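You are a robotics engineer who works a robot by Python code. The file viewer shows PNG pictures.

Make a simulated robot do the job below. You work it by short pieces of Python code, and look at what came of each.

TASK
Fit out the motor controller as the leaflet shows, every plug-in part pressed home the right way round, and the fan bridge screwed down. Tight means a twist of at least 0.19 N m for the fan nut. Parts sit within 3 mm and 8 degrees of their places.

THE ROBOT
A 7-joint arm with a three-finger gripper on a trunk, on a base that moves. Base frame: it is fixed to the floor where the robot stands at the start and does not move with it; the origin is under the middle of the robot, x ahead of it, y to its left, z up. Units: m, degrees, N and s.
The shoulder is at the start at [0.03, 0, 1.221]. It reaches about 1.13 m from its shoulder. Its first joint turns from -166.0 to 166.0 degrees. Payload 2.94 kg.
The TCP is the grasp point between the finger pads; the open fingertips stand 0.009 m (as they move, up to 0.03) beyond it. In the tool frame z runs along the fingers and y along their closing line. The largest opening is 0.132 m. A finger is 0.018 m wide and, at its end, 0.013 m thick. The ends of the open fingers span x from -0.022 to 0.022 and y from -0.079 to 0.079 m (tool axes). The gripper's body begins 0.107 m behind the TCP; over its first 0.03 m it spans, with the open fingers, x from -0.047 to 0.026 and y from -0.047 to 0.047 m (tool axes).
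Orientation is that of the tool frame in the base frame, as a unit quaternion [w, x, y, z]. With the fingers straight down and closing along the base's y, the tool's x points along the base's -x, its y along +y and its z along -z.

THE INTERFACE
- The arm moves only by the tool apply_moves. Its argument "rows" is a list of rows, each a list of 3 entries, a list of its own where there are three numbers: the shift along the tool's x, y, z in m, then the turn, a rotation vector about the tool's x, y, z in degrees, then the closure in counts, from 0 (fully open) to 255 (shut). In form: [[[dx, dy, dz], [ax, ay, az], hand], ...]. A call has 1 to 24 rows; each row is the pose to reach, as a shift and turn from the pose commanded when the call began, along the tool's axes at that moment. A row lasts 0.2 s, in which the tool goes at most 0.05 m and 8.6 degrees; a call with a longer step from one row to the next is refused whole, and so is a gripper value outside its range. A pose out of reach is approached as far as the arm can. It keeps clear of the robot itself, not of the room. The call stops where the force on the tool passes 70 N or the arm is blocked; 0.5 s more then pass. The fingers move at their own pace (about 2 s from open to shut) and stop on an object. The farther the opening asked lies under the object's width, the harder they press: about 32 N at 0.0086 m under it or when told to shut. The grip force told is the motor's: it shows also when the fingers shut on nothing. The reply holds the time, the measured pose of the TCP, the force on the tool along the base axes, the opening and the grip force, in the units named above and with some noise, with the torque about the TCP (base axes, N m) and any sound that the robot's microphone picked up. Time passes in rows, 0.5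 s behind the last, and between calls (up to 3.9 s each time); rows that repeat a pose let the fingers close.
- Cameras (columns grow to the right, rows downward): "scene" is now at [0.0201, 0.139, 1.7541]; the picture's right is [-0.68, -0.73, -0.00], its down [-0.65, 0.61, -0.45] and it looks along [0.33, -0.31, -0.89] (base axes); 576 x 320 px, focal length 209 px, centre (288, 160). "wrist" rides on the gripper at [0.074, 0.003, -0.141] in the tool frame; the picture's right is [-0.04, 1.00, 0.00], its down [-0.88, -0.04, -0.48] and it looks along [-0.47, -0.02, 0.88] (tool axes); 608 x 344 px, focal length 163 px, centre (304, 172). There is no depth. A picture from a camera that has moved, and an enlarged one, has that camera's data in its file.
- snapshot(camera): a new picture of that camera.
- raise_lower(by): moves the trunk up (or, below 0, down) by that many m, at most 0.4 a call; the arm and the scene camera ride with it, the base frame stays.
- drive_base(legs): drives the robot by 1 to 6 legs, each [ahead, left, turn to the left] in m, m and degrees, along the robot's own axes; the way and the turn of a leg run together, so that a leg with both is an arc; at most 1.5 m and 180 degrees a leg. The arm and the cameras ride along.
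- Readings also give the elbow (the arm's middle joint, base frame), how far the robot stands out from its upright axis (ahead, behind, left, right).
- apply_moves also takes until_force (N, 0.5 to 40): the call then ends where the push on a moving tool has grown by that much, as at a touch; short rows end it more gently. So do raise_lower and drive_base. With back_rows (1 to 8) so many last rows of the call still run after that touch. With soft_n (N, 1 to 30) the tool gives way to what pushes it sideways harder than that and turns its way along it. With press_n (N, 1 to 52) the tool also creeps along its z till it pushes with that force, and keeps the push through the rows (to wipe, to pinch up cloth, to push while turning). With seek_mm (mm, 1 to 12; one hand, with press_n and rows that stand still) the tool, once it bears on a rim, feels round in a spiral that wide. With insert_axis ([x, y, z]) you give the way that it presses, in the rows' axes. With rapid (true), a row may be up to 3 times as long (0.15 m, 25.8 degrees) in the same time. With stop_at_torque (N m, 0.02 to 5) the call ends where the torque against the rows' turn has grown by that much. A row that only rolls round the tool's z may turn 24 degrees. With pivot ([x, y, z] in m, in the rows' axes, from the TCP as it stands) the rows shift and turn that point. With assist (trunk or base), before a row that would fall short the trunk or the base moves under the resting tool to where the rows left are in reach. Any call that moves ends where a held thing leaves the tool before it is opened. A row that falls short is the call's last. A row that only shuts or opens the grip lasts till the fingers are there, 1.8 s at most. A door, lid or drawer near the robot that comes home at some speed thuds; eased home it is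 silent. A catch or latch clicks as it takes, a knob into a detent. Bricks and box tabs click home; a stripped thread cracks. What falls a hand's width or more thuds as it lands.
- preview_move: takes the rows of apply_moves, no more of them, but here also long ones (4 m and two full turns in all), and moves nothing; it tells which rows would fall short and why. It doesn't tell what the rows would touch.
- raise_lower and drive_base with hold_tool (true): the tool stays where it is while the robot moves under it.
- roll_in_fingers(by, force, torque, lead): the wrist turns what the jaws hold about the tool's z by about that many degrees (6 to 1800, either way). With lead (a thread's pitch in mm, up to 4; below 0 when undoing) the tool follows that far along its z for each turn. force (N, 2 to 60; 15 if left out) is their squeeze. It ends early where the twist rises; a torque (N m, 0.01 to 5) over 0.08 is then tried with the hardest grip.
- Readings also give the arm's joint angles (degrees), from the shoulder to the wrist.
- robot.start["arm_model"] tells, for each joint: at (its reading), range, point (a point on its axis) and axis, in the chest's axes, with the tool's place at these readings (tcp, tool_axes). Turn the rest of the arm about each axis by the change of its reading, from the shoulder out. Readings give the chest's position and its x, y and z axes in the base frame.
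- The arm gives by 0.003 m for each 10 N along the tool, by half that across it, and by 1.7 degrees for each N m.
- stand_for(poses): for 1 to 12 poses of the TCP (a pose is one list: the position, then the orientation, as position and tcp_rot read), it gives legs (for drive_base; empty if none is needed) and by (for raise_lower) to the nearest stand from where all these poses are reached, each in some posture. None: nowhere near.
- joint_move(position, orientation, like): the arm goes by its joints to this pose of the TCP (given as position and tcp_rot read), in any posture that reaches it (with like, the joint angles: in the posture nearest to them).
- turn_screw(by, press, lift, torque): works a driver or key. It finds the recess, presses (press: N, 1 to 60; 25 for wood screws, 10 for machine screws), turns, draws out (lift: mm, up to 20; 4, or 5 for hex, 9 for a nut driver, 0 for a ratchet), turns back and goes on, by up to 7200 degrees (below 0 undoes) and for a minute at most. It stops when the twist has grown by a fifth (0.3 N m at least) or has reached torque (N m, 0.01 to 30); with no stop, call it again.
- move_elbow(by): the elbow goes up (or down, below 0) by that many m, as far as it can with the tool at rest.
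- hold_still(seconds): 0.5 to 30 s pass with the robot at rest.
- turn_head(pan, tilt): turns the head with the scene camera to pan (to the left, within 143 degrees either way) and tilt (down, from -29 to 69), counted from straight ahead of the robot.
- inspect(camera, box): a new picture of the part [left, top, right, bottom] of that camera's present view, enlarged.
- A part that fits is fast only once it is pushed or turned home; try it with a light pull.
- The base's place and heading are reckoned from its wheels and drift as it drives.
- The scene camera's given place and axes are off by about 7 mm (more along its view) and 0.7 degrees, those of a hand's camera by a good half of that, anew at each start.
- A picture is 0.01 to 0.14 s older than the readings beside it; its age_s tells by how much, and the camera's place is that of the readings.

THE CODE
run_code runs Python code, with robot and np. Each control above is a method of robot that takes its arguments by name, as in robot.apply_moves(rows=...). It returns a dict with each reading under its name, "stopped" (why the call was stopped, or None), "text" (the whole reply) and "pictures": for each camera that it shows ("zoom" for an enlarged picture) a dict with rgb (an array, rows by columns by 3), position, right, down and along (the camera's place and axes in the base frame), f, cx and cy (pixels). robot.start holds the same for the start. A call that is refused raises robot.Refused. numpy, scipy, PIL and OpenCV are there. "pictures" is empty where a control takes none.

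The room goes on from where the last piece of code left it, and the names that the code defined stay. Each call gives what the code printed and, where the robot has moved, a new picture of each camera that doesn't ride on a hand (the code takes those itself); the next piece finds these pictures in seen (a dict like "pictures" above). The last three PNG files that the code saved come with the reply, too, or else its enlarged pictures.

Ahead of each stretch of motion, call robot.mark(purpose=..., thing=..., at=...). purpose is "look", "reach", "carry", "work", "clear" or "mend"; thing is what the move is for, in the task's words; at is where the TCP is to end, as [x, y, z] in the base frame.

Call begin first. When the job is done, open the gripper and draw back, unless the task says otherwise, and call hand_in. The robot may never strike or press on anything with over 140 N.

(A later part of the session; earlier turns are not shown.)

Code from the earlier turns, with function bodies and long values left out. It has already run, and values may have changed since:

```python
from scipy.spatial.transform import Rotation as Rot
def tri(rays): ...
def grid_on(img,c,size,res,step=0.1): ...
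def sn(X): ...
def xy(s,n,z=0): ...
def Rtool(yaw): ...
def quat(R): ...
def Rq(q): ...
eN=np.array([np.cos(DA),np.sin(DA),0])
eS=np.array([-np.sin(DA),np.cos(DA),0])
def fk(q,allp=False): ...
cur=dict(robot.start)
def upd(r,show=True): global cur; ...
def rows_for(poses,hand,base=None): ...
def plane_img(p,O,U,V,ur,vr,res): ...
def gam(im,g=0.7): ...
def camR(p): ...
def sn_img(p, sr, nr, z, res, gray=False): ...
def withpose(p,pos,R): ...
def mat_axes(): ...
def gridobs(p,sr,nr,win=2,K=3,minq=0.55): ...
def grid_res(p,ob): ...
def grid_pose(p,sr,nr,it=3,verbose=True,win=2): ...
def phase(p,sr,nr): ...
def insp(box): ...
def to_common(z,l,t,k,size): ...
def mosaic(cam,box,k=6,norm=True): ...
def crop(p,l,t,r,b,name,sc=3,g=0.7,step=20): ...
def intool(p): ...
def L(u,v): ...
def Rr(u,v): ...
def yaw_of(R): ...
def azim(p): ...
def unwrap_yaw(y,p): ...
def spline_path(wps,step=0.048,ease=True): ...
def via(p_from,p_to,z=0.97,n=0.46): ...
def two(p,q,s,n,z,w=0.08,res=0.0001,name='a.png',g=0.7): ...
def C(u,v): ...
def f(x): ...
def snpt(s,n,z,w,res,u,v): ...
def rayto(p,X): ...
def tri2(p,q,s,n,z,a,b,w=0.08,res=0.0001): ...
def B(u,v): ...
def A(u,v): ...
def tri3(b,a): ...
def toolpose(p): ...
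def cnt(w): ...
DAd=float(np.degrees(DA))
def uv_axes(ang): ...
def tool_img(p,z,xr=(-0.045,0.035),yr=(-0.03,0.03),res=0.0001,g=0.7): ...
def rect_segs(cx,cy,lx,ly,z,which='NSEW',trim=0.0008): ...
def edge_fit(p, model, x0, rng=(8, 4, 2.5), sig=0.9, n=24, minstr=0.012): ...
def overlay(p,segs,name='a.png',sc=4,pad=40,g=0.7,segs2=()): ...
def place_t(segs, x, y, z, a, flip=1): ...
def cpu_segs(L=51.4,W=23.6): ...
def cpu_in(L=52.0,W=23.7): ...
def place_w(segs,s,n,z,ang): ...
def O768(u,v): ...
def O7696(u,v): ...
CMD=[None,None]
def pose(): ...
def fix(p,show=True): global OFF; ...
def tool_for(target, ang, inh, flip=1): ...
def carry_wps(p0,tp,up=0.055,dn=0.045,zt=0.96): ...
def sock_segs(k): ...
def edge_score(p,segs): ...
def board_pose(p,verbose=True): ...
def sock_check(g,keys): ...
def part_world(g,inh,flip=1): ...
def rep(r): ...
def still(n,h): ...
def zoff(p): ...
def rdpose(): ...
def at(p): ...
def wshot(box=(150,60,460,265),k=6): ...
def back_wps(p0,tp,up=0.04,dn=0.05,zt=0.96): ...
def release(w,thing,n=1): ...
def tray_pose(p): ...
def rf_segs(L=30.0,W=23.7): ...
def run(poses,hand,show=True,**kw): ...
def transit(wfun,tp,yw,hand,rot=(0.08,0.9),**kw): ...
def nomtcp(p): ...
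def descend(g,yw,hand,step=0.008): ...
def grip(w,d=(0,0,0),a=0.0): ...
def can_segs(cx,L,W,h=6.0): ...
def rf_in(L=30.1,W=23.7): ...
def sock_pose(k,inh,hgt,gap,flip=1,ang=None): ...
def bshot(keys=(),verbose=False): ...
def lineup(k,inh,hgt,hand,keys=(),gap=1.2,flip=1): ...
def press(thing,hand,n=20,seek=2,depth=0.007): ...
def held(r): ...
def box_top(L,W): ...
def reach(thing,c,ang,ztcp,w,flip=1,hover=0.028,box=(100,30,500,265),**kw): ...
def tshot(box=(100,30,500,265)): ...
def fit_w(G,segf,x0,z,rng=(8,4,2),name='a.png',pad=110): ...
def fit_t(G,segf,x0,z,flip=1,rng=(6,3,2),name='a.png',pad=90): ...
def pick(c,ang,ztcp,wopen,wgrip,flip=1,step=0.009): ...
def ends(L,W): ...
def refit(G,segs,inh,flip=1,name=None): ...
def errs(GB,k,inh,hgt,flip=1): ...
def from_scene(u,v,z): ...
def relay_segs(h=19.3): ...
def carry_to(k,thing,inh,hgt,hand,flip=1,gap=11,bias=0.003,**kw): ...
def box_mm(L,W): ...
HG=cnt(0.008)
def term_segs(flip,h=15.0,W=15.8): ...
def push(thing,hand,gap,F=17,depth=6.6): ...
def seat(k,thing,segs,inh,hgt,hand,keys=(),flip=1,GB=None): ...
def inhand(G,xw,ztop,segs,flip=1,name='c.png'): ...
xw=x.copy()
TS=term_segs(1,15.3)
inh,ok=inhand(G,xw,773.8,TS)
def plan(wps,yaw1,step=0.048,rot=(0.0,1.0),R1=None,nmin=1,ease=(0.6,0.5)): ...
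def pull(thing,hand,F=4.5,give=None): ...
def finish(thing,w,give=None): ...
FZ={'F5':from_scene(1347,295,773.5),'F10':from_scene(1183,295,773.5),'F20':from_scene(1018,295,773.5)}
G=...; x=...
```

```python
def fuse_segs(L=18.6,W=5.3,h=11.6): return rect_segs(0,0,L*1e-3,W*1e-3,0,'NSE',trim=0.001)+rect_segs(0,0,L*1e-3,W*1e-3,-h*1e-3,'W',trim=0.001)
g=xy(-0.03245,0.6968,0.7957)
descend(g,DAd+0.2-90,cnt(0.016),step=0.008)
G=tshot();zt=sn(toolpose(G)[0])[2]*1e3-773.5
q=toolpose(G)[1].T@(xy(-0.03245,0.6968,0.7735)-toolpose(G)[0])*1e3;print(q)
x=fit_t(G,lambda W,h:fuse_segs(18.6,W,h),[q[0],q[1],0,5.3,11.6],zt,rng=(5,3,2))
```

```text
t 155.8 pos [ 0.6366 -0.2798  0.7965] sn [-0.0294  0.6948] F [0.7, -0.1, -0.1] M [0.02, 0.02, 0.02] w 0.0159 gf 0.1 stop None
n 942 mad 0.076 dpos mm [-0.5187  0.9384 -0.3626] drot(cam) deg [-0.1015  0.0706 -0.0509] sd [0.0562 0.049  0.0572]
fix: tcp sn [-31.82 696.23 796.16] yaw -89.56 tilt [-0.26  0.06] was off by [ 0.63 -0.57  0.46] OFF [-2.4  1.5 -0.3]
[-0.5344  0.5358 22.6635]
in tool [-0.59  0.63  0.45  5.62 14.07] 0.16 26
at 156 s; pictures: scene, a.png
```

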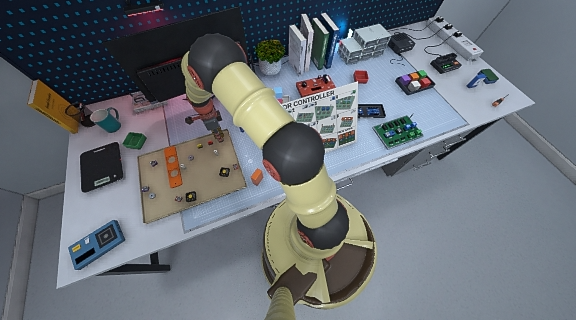

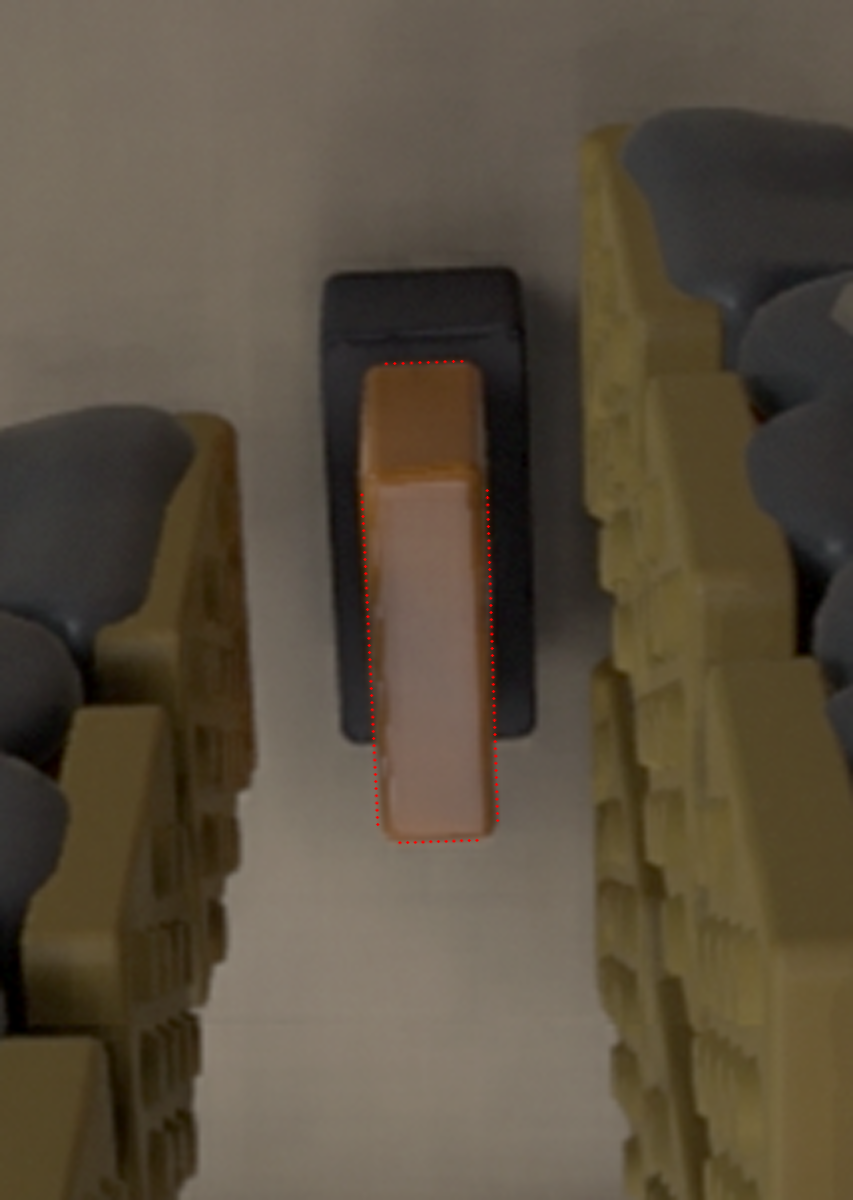

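```python
HG=cnt(0.0)
grip(0.0,(-0.3,0.6,0.5),0.3)
G=tshot();FS=fuse_segs(18.6,5.62,14.0)
inh,ok=inhand(G,(-32.5,696.85),773.5,FS);print(inh,ok)
p0,R=pose();robot.mark(purpose='carry',thing='5 A fuse',at=at(p0+[0,0,0.02]))
r=run([(p0+[0,0,z],R) for z in (0.003,0.006,0.010,0.015,0.02)],HG,until_force=12)
G=tshot();refit(G,FS,inh,1,'a.png')
```

```text
t 156.5 pos [ 0.6345 -0.28    0.7961] sn [-0.0304  0.6929] F [-0.1, 1.1, 0.0] M [0.0, -0.03, 0.03] w 0.0055 gf 12.6 stop None
  >> mean force: [-0.03, -0.23, 0.09]
n 948 mad 0.076 dpos mm [0.7755 1.0481 0.3349] drot(cam) deg [-0.0658  0.1149 -0.0333] sd [0.0555 0.0491 0.0565]
fix: tcp sn [-31.96 696.72 795.63] yaw -89.55 tilt [-0.32  0.05] was off by [ 0.15 -0.12 -0.03] OFF [-1.6  3.8 -0.5]
in tool [-0.46  0.45 -1.64] 0.25 24
predicted [-0.42  0.11 22.14]
[np.float64(-0.4617696951977377), np.float64(0.44713876617577897), np.float64(22.1364065532816), np.float64(-1.636749176695292)] True
t 158.0 pos [ 0.636  -0.28    0.8157] sn [-0.0298  0.6943] F [0.5, -0.5, -0.5] M [0.0, -0.02, -0.01] w 0.0055 gf 30.9 stop None
n 975 mad 0.075 dpos mm [-0.4439  0.3466  0.7422] drot(cam) deg [-0.0463  0.1724 -0.002 ] sd [0.0602 0.0529 0.0599]
fix: tcp sn [-32.   697.3  815.93] yaw -89.55 tilt [-0.31  0.12] was off by [-0.04  0.59  0.3 ] OFF [-2.2  3.   0.2]
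in hand now [-0.47  0.43  0.13] 0.35 20
at 158 s; pictures: scene, c.png, a.png
```

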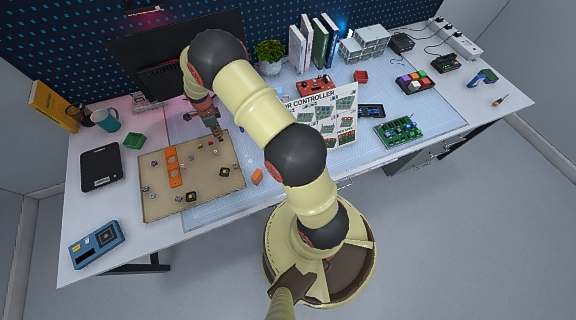

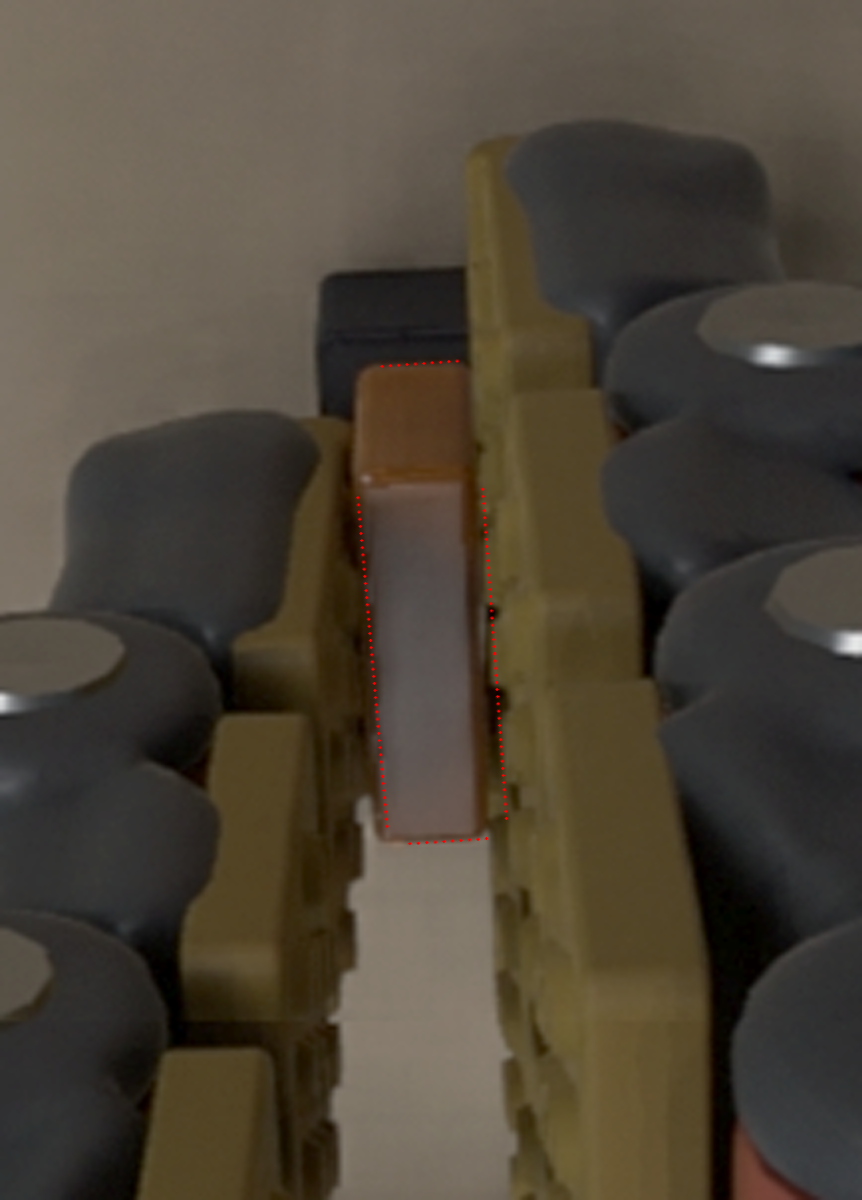

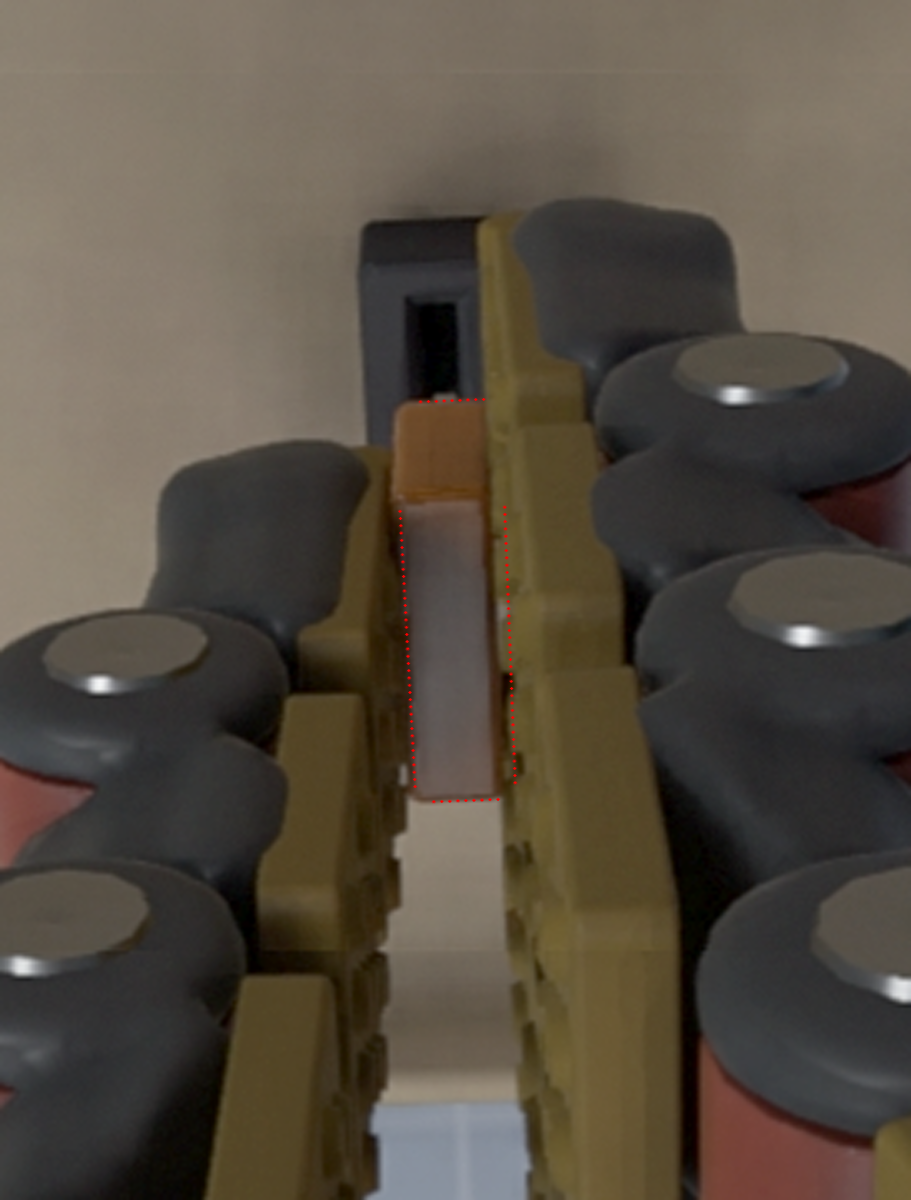

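```python
_refit3=refit
def refit(G,segs,inh,flip=1,name=None):
    if len(segs)>2: return _refit3(G,segs,inh,flip,name)
    T=intool(G);x,m,n=edge_fit(T,lambda x:place_t(segs,x[0],inh[1],inh[2],inh[3],flip),[inh[0]],rng=(4,3,2));print('in hand x',np.round(x,2),round(m,2),n)
    if name: overlay(T,place_t(segs,x[0],inh[1],inh[2],inh[3],flip),name,pad=120)
    return np.array([x[0],inh[1],inh[3]])
FE=FS[2:];inh=[-0.47,0.0,22.1,0.0]
GB=carry_to('F5','5 A fuse',inh,20.8,HG,up=0.035,bias=0.001)
r=seat('F5','5 A fuse',FE,inh,20.8,HG,['F20','J2'],GB=GB)
```

```text
t 163.7 pos [ 0.0512 -0.8941  0.8261] sn [-0.8144  0.3725] F [-0.5, -0.6, -0.6] M [-0.05, 0.03, 0.0] w 0.0055 gf 30.7 stop None
fix: tcp sn [-815.87  371.38  825.58] yaw -90.05 tilt [-0.11  0.  ] was off by [-0.74  0.78  1.28] OFF [-1.4 -1.1 -0.5]
in hand x [-0.64] 0.21 5
t 164.6 pos [ 0.0489 -0.8942  0.8143] sn [-0.8154  0.3704] F [-0.3, -0.3, -0.4] M [0.01, -0.02, -0.01] w 0.0055 gf 30.5 stop None
fix: tcp sn [-817.06  370.07  814.26] yaw -90.56 tilt [-0.08 -0.04] was off by [ 0.07  0.46 -0.24] OFF [-1.7 -0.3 -0. ]
[('F20', [0.27, -0.14], 0.29), ('J2', [0.1, 0.24], 0.22)]
err s,n,gap,ang [ 0.04  0.45  0.96 -0.06]
t 166.6 pos [ 0.0489 -0.8962  0.805 ] sn [-0.8172  0.3711] F [-1.4, 1.7, 13.4] M [0.11, 0.06, 0.04] w 0.0055 gf 30.9 stop None
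  >> heard: snap
fix: tcp sn [-817.55  369.79  805.29] yaw -90.49 tilt [-0.19 -0.09] was off by [-0.49 -0.28  6.19] OFF [-0.3 -1.3  0.3]
err s,n,gap,ang [-0.49  0.15 -8.01  0.01]
in hand x [-0.56] 0.75 6
at 167 s; pictures: scene, b.png, a.png
```

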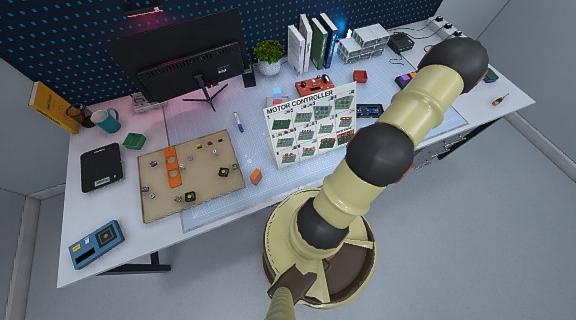

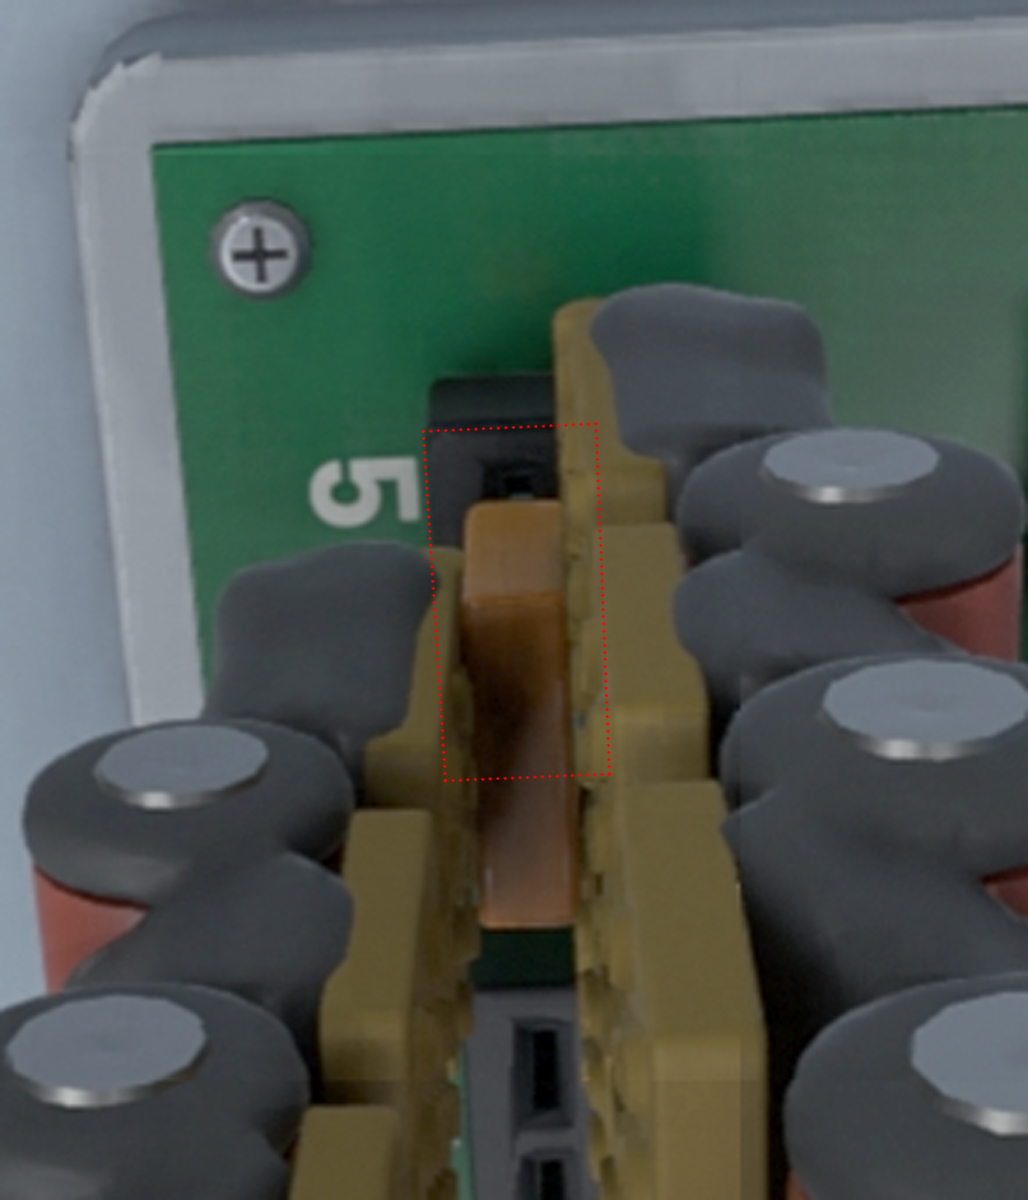

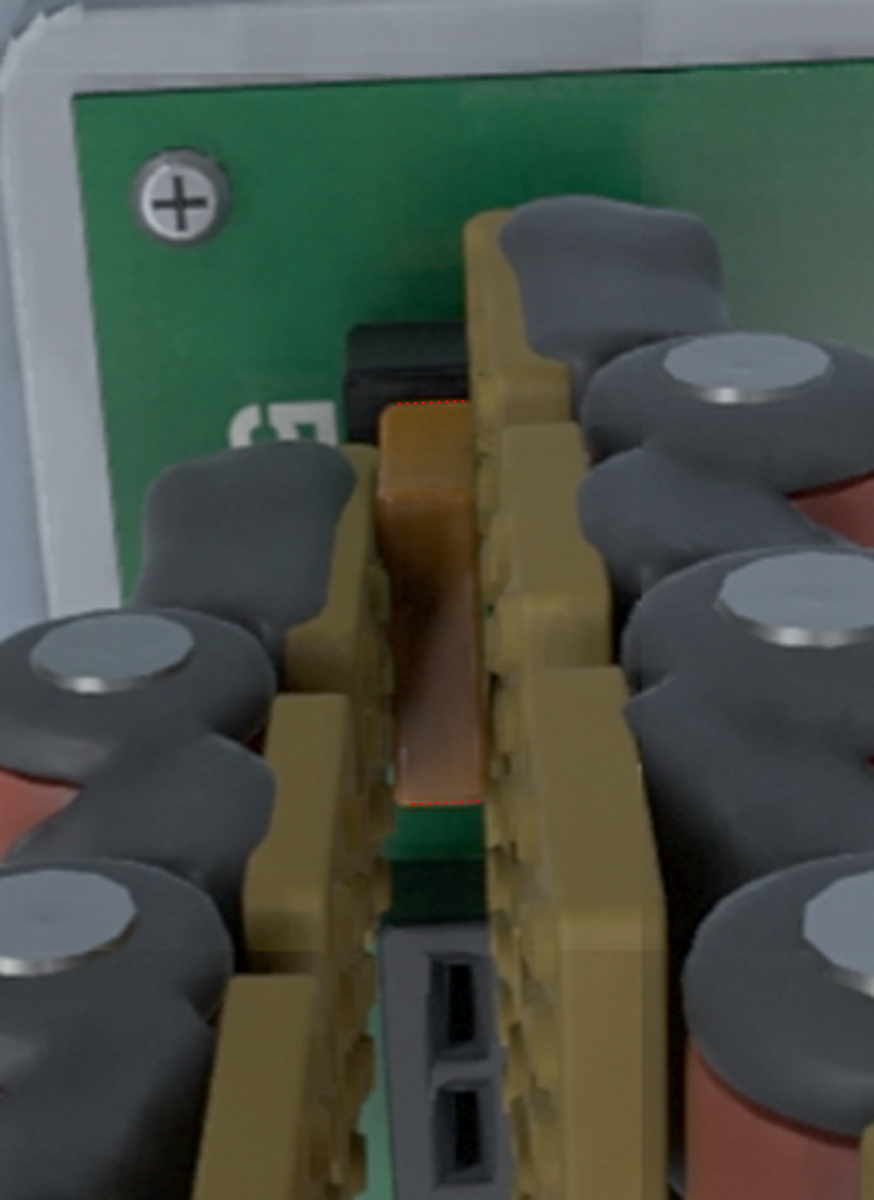

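```python
BIAS_BACK=-eN*0.001-eS*0.002+np.array([0,0,0.002])
def fetch_fuse(k,thing):
    c=FZ[k]+[-0.15,-0.2]
    G=reach(thing,c,0.2,795.7,0.016,hover=0.024)
    descend(xy(c[0]*1e-3,c[1]*1e-3,0.7957),DAd+0.2-90,cnt(0.016),step=0.008)
    G=tshot();pt,Rt=toolpose(G);q=Rt.T@(xy(c[0]*1e-3,c[1]*1e-3,0.7735)-pt)*1e3;print(q)
    x=fit_t(G,lambda:FS,[q[0],q[1],0],q[2],rng=(5,3,2),name='b.png')
    if np.hypot(x[0]-q[0],x[1]-q[1])>1.2: return None
    cw=sn(pt+Rt@np.array([x[0],x[1],q[2]])*1e-3)*1e3
    grip(0.0,(0,x[1],q[2]-22.2),x[2])
    G=tshot();pt,Rt=toolpose(G);q=Rt.T@(xy(cw[0]*1e-3,cw[1]*1e-3,0.7735)-pt)*1e3
    inh=[q[0],0.0,q[2],0.0];x=refit(G,FE,inh,1,'c.png');print(q);inh[0]=x[0];return inh
if finish('5 A fuse',0.014,give=0.0062):
    inh=fetch_fuse('F10','10 A fuse');print(inh)
```

```text
t 167.3 pos [ 0.0489 -0.8962  0.8051] sn [-0.8172  0.3711] F [-1.5, -2.7, -4.1] M [-0.11, 0.06, 0.01] w 0.0055 gf 31.2 stop None
t 169.1 pos [ 0.0504 -0.8952  0.8052] sn [-0.8157  0.3721] F [-0.5, 0.1, -0.4] M [-0.01, 0.01, 0.0] w 0.0138 gf 0.0 stop None
  >> mean force: [-0.09, -0.18, -0.3]
t 172.3 pos [ 0.3097 -0.4576  0.9594] sn [-0.3138  0.4548] F [0.1, -0.4, -0.1] M [0.03, 0.04, 0.04] w 0.0163 gf 0.1 stop None
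t 176.0 pos [ 0.6519 -0.2318  0.8217] sn [0.0208 0.6916] F [-0.6, -0.4, -0.7] M [0.01, 0.01, 0.0] w 0.0163 gf 0.0 stop None
n 896 mad 0.077 dpos mm [-0.7771  0.9085  0.0188] drot(cam) deg [-0.0855  0.089  -0.1125] sd [0.0734 0.0599 0.0769]
fix: tcp sn [ 19.05 693.9  820.79] yaw -89.91 tilt [-0.31  0.15] was off by [ 1.69 -1.93 -0.91] OFF [-1.8  2.3 -0.9]
t 177.2 pos [ 0.6536 -0.2328  0.7947] sn [0.0205 0.6935] F [-1.6, 1.0, -0.5] M [-0.02, -0.03, 0.01] w 0.0163 gf 0.0 stop None
n 652 mad 0.076 dpos mm [-0.1503  0.7788  1.1322] drot(cam) deg [ 0.0329  0.083  -0.0184] sd [0.095  0.0669 0.0988]
fix: tcp sn [ 19.01 696.72 795.41] yaw -89.42 tilt [-0.03  0.16] was off by [-0.35 -0.11 -0.29] OFF [-1.5  3.2  0.7]
[ 0.3591  0.052  21.9053]
in tool [ 0.45 -0.15  0.96] 0.32 26
t 177.8 pos [ 0.6538 -0.2328  0.7952] sn [0.0206 0.6937] F [-0.7, -0.5, 0.4] M [0.0, 0.03, -0.02] w 0.0056 gf 15.0 stop None
  >> mean force: [0.03, -0.03, 0.24]
n 623 mad 0.076 dpos mm [-0.5077  1.1496  0.3737] drot(cam) deg [-0.0965  0.1638  0.0408] sd [0.1009 0.0664 0.1031]
fix: tcp sn [ 18.98 696.69 795.77] yaw -90.42 tilt [-0.11  0.16] was off by [-0.03  0.12  0.07] OFF [-1.6  3.   0.6]
in hand x [0.46] 0.0 6
[ 0.5063 -0.1238 22.2697]
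[np.float64(0.4599369828049159), 0.0, np.float64(22.26968072132817), 0.0]
at 178 s; pictures: scene, b.png, c.png
```

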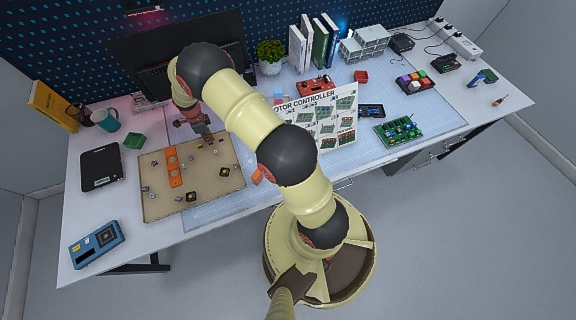

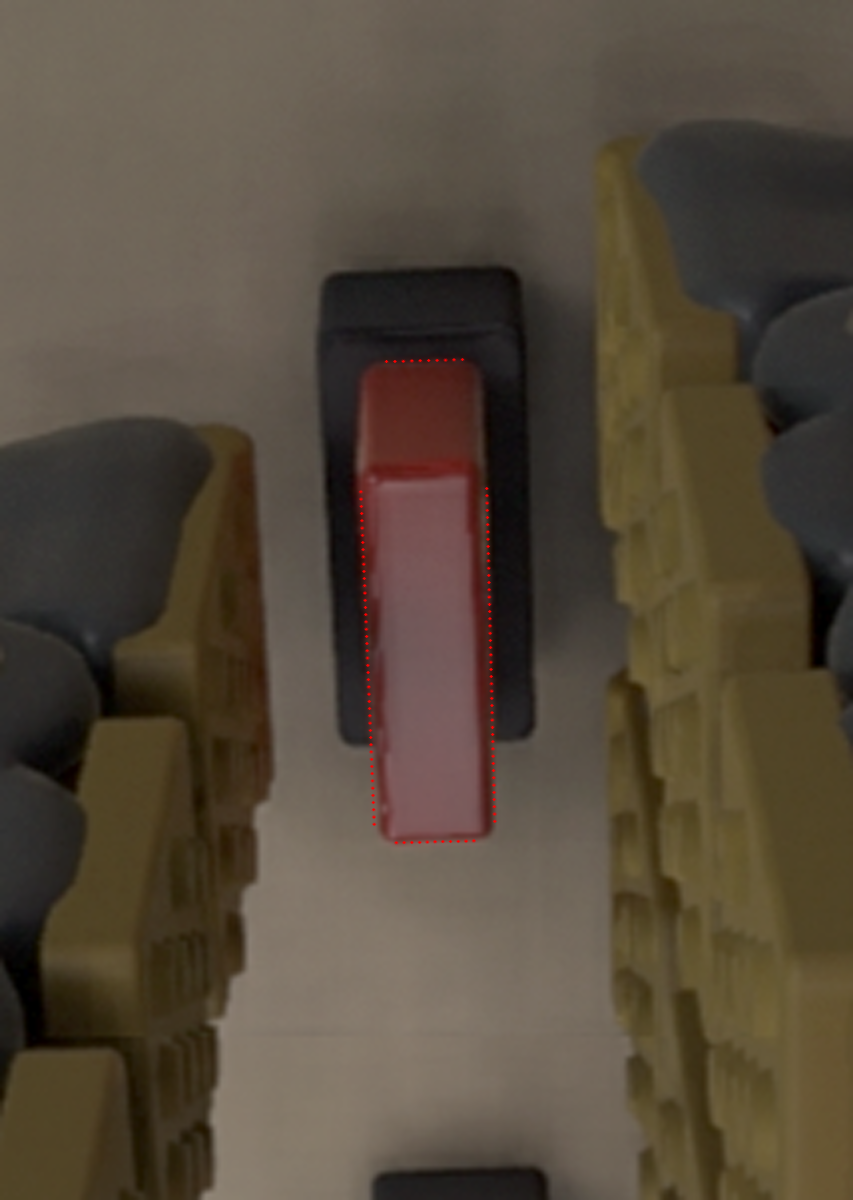

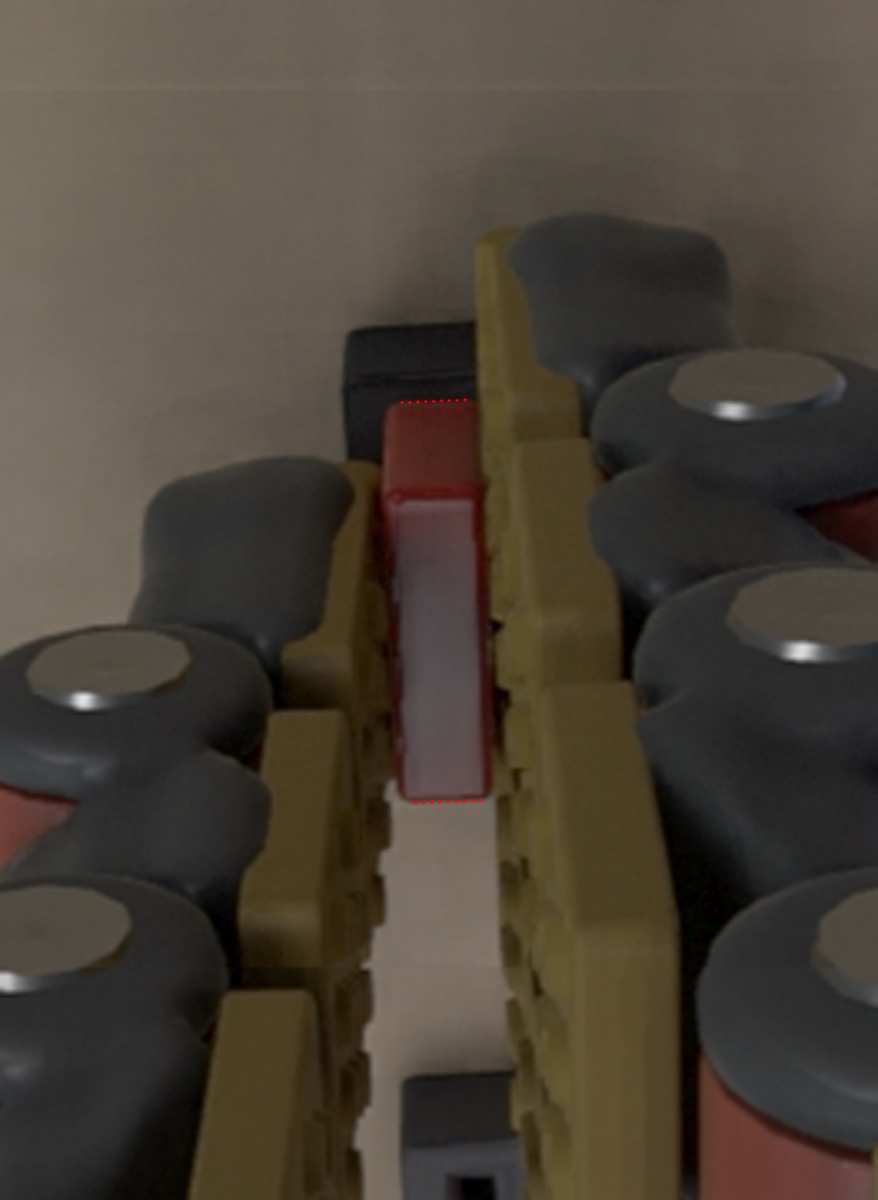

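```python
def plan(wps,yaw1,step=0.048,rot=(0.0,1.0),R1=None,nmin=1,ease=(0.6,0.5)):
    p0,R0=pose();D,L=spline_path([p0]+list(wps));T=L[-1]
    y0=unwrap_yaw(yaw_of(R0),p0);y1=unwrap_yaw(yaw1,D[-1])
    E0=Rot.from_matrix(Rtool(y0).T@R0).as_rotvec();E1=np.zeros(3) if R1 is None else Rot.from_matrix(Rtool(y1).T@R1).as_rotvec()
    n=max(nmin,1)
    while True:
        w=np.ones(n)
        if n>=4: w[0]=ease[0];w[-1]=ease[1]
        if n>=12 and step>0.03: w[-3:]=[0.8,0.45,0.15];w[:2]=[0.2,0.65]
        fr=np.cumsum(w)/w.sum();g=np.clip((fr-rot[0])/(rot[1]-rot[0]),0,1)
        if T*w.max()/w.sum()<=step and abs(y1-y0)*np.diff(np.r_[0,g]).max()<=8.3: break
        n+=1
    return [(np.array([np.interp(f_*T,L,D[:,k]) for k in range(3)]),Rtool(y0+(y1-y0)*g_)@Rot.from_rotvec(E0+(E1-E0)*f_).as_matrix()) for f_,g_ in zip(fr,g)]
GIVE=[None]
def seat(k,thing,segs,inh,hgt,hand,keys=(),flip=1,GB=None,depth=6.6):
    x=refit(GB,segs,inh,flip)
    if np.hypot(x[0]-inh[0],x[1]-inh[1])>0.6: print('part moved in hand');refit(GB,segs,inh,flip,'a.png');return None
    GB,err=lineup(k,inh,hgt,hand,keys,flip=flip)
    overlay(GB,sock_segs(k),'b.png',pad=120)
    if np.hypot(err[0],err[1])>1.2: return None
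    r=push(thing,hand,err[2],F=15,depth=depth);zc=pose()[0][2];GB=bshot();GIVE[0]=None if r['stopped'] else pose()[0][2]-zc
    errs(GB,k,inh,hgt,flip);refit(GB,segs,inh,flip,'a.png');return r
GB=carry_to('F10','10 A fuse',inh,20.8,HG,bias=0.001)
r=seat('F10','10 A fuse',FE,inh,20.8,HG,['J2','J3'],GB=GB,depth=8)
```

```text
t 181.5 pos [ 0.2817 -0.5191  0.9606] sn [-0.3813  0.451 ] F [0.5, 0.1, 0.4] M [-0.03, 0.04, 0.0] w 0.0056 gf 30.7 stop None
t 185.3 pos [ 0.0395 -0.9301  0.8261] sn [-0.8522  0.3747] F [-0.3, 0.4, -0.8] M [0.0, -0.02, 0.03] w 0.0056 gf 30.8 stop None
fix: tcp sn [-853.28  373.11  826.55] yaw -90.40 tilt [0.01 0.14] was off by [-1.32  2.86  2.08] OFF [-1.1 -1.6  0.4]
in hand x [0.27] 0.59 6
t 186.3 pos [ 0.0358 -0.9292  0.8152] sn [-0.8527  0.3709] F [0.2, -0.2, -0.1] M [0.02, 0.02, -0.02] w 0.0056 gf 31.1 stop None
fix: tcp sn [-853.66  368.46  814.99] yaw -90.40 tilt [-0.31 -0.13] was off by [ 0.3  -0.78  0.32] OFF [-0.9 -2.4 -0.2]
[('J2', [-0.03, 0.24], 0.24), ('J3', [0.09, 0.26], 0.23)]
err s,n,gap,ang [ 0.18 -0.84  1.52  0.1 ]
t 188.5 pos [ 0.0353 -0.9301  0.8064] sn [-0.8537  0.3707] F [1.2, 1.9, 13.8] M [0.05, -0.02, -0.02] w 0.0056 gf 31.3 stop None
  >> heard: snap
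fix: tcp sn [-854.09  369.25  805.35] yaw -90.37 tilt [-0.49  0.02] was off by [-0.43  0.79  6.87] OFF [-0.4 -1.5 -1.1]
err s,n,gap,ang [-0.32  0.01 -8.12  0.13]
in hand x [0.32] 0.62 6
at 189 s; pictures: scene, b.png, a.png
```

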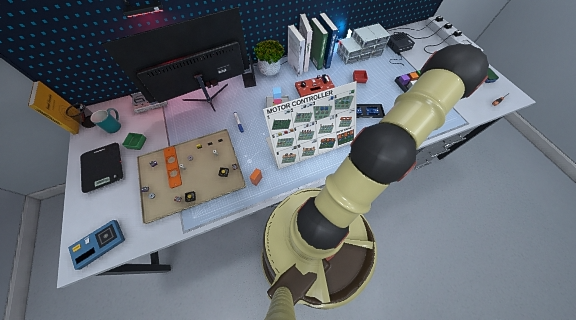

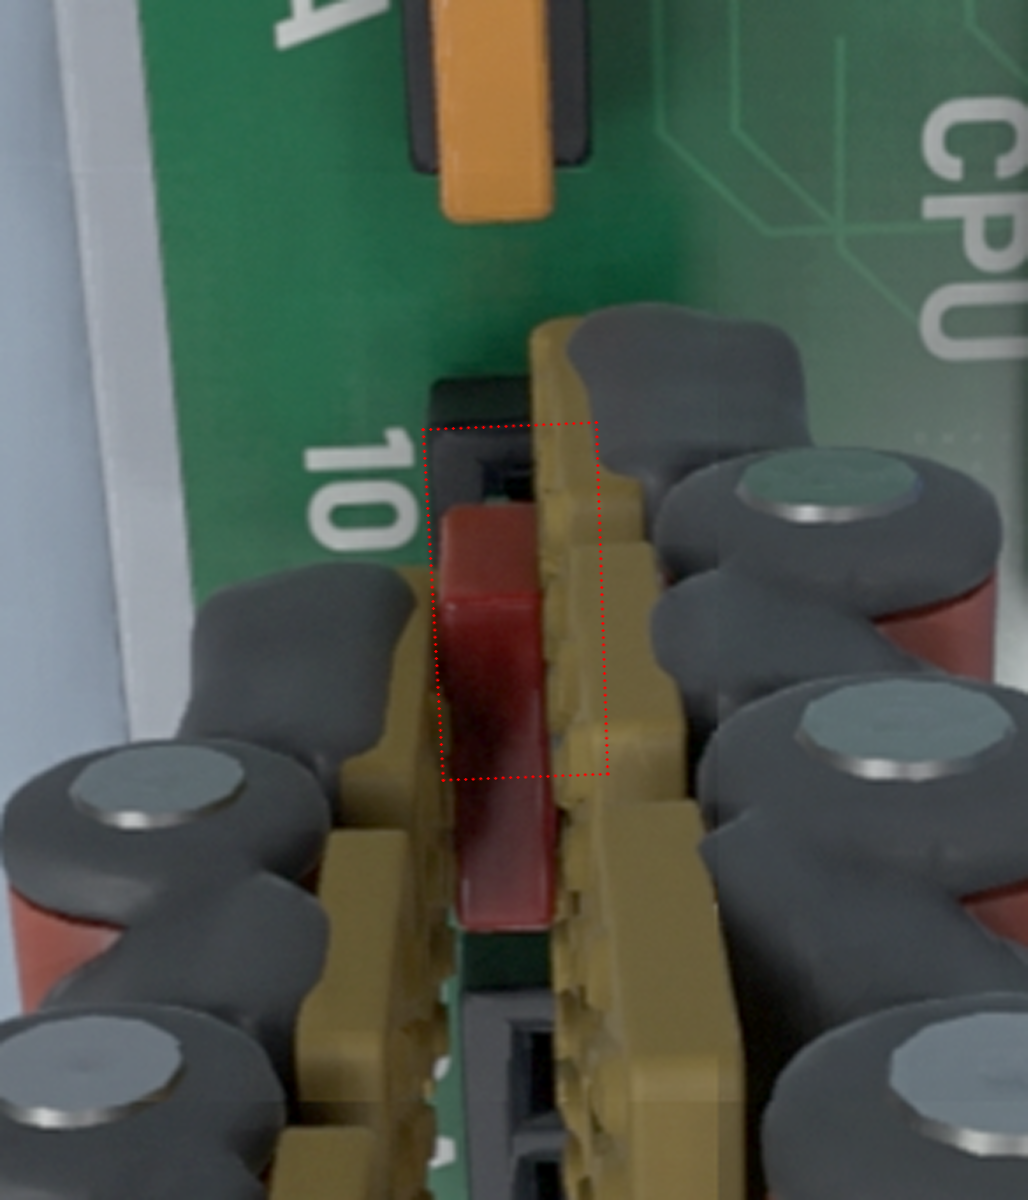

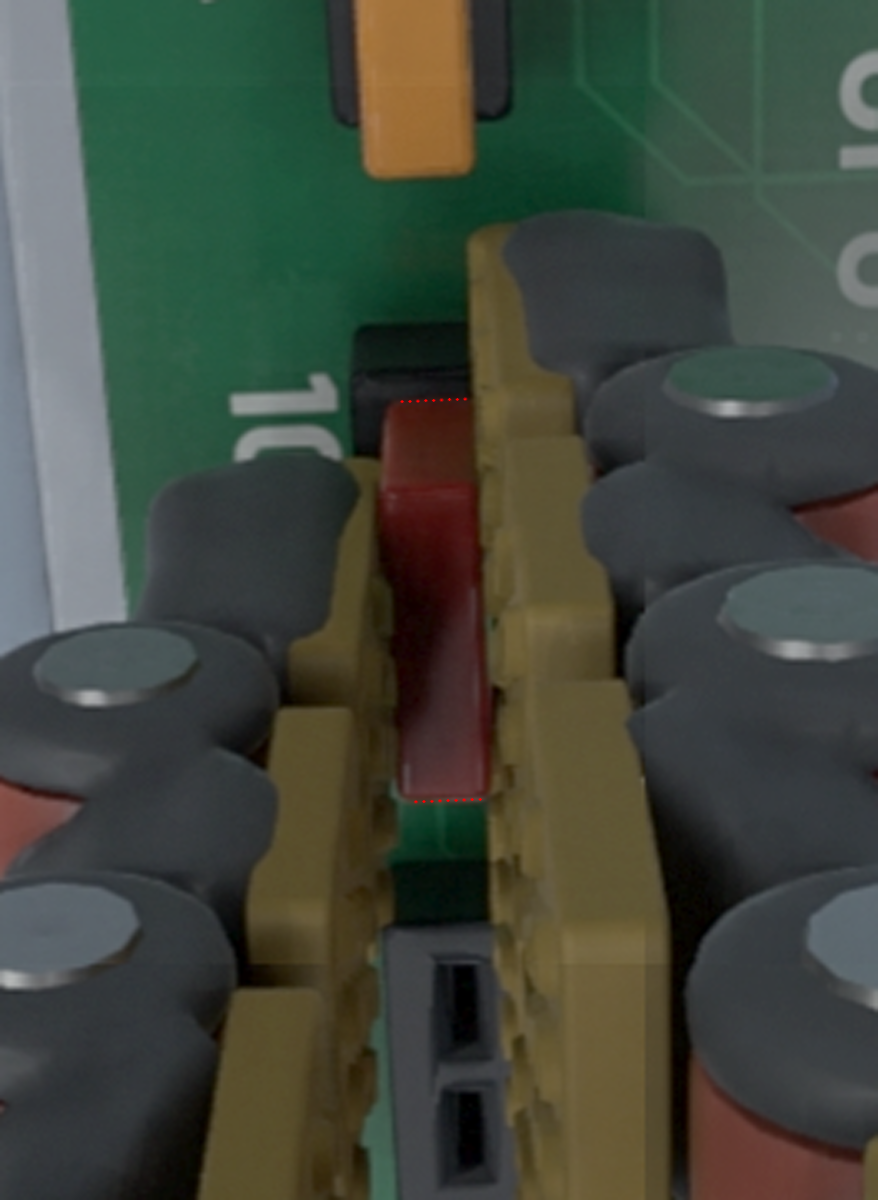

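```python
if finish('10 A fuse',0.014,give=GIVE[0]):
    inh=fetch_fuse('F20','20 A fuse');print(inh)
    if inh is not None and cur['gripper_width']>0.004:
        GB=carry_to('F20','20 A fuse',inh,20.8,HG,bias=0.000)
        r=seat('F20','20 A fuse',FE,inh,20.8,HG,['J2','J3'],GB=GB,depth=8)
```

```text
t 189.2 pos [ 0.0353 -0.9301  0.8065] sn [-0.8537  0.3707] F [0.3, -1.0, -3.0] M [-0.07, -0.01, 0.04] w 0.0056 gf 30.6 stop None
t 190.3 pos [ 0.0356 -0.9285  0.8071] sn [-0.8521  0.3704] F [0.5, 0.1, 0.1] M [-0.02, 0.0, -0.02] w 0.0141 gf 0.0 stop None
  >> mean force: [0.3, -1.17, -1.02]
t 193.7 pos [ 0.3058 -0.4695  0.9587] sn [-0.3263  0.4555] F [-0.5, -0.3, 0.5] M [0.02, -0.01, -0.05] w 0.0159 gf 0.1 stop None
t 197.3 pos [ 0.6701 -0.1824  0.8181] sn [0.0735 0.6906] F [0.1, 0.4, 0.3] M [-0.02, 0.0, -0.03] w 0.0159 gf 0.1 stop None
n 534 mad 0.083 dpos mm [-0.2047  1.1566  0.8242] drot(cam) deg [0.0227 0.0781 0.0219] sd [0.1329 0.0845 0.139 ]
fix: tcp sn [ 71.09 693.19 818.48] yaw -89.46 tilt [-0.49  0.01] was off by [ 1.61 -2.64 -3.22] OFF [-2.4  2.6  0.4]
t 198.3 pos [ 0.6745 -0.1827  0.7968] sn [0.0748 0.6948] F [0.3, 0.2, 0.2] M [0.03, -0.03, -0.03] w 0.0159 gf 0.1 stop None
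n 408 mad 0.079 dpos mm [-1.3432 -0.2352  0.0026] drot(cam) deg [ 0.0559  0.1118 -0.0314] sd [0.146  0.0887 0.169 ]
fix: tcp sn [ 72.18 697.08 796.31] yaw -89.97 tilt [-0.11  0.12] was off by [0.71 0.24 0.61] OFF [-2.6  2.3 -0.5]
[-0.6662 -0.291  22.8145]
in tool [-0.66 -0.59  0.36] 0.44 26
t 199.1 pos [ 0.6723 -0.1825  0.796 ] sn [0.0742 0.6927] F [0.0, 0.6, -0.1] M [0.02, -0.03, 0.02] w 0.0056 gf 10.4 stop None
  >> mean force: [0.02, -0.39, -0.51]
n 381 mad 0.076 dpos mm [0.0201 0.7649 1.1212] drot(cam) deg [ 0.0546 -0.0194 -0.1174] sd [0.1413 0.0895 0.1567]
fix: tcp sn [ 71.87 696.22 795.88] yaw -90.46 tilt [0.12 0.25] was off by [-0.31 -0.27  0.18] OFF [-2.3  3.6 -0.1]
in hand x [-0.58] 0.0 6
[-0.4378  0.2219 22.3785]
[np.float64(-0.5834047784107557), 0.0, np.float64(22.378474979968676), 0.0]
t 203.1 pos [ 0.2847 -0.5162  0.9598] sn [-0.3775  0.4528] F [0.8, -0.3, 0.4] M [0.02, 0.05, 0.0] w 0.0056 gf 31.2 stop None
t 207.1 pos [ 0.0249 -0.9608  0.8255] sn [-0.8861  0.3722] F [0.3, 1.5, -0.3] M [-0.01, 0.01, 0.02] w 0.0056 gf 30.9 stop None
fix: tcp sn [-887.28  370.41  825.36] yaw -90.43 tilt [-0.26  0.12] was off by [-0.37  1.45  0.78] OFF [-1.2 -1.8 -0.1]
in hand x [-0.85] 0.63 6
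t 208.1 pos [ 0.0215 -0.9618  0.8166] sn [-0.8883  0.3694] F [0.9, -0.2, -0.3] M [-0.01, -0.03, -0.02] w 0.0056 gf 31.1 stop None
fix: tcp sn [-889.21  369.61  815.35] yaw -90.43 tilt [-0.22  0.11] was off by [-0.29  0.65  0.57] OFF [-0.9  0.2 -1.3]
[('J2', [-0.04, 0.25], 0.2), ('J3', [0.06, 0.26], 0.25)]
err s,n,gap,ang [-0.38  0.7   1.77  0.07]
t 210.3 pos [ 0.0235 -0.9627  0.806 ] sn [-0.8884  0.3716] F [-1.4, 3.3, 14.5] M [0.11, 0.02, 0.02] w 0.0056 gf 30.5 stop None
  >> heard: snap
fix: tcp sn [-889.34  369.07  805.54] yaw -90.33 tilt [-0.17  0.03] was off by [-0.13 -0.54  6.97] OFF [-0.9 -2.5 -0.5]
err s,n,gap,ang [-0.48  0.13 -8.03  0.17]
in hand x [-0.72] 0.5 6
at 210 s; pictures: scene, c.png, b.png, a.png
```

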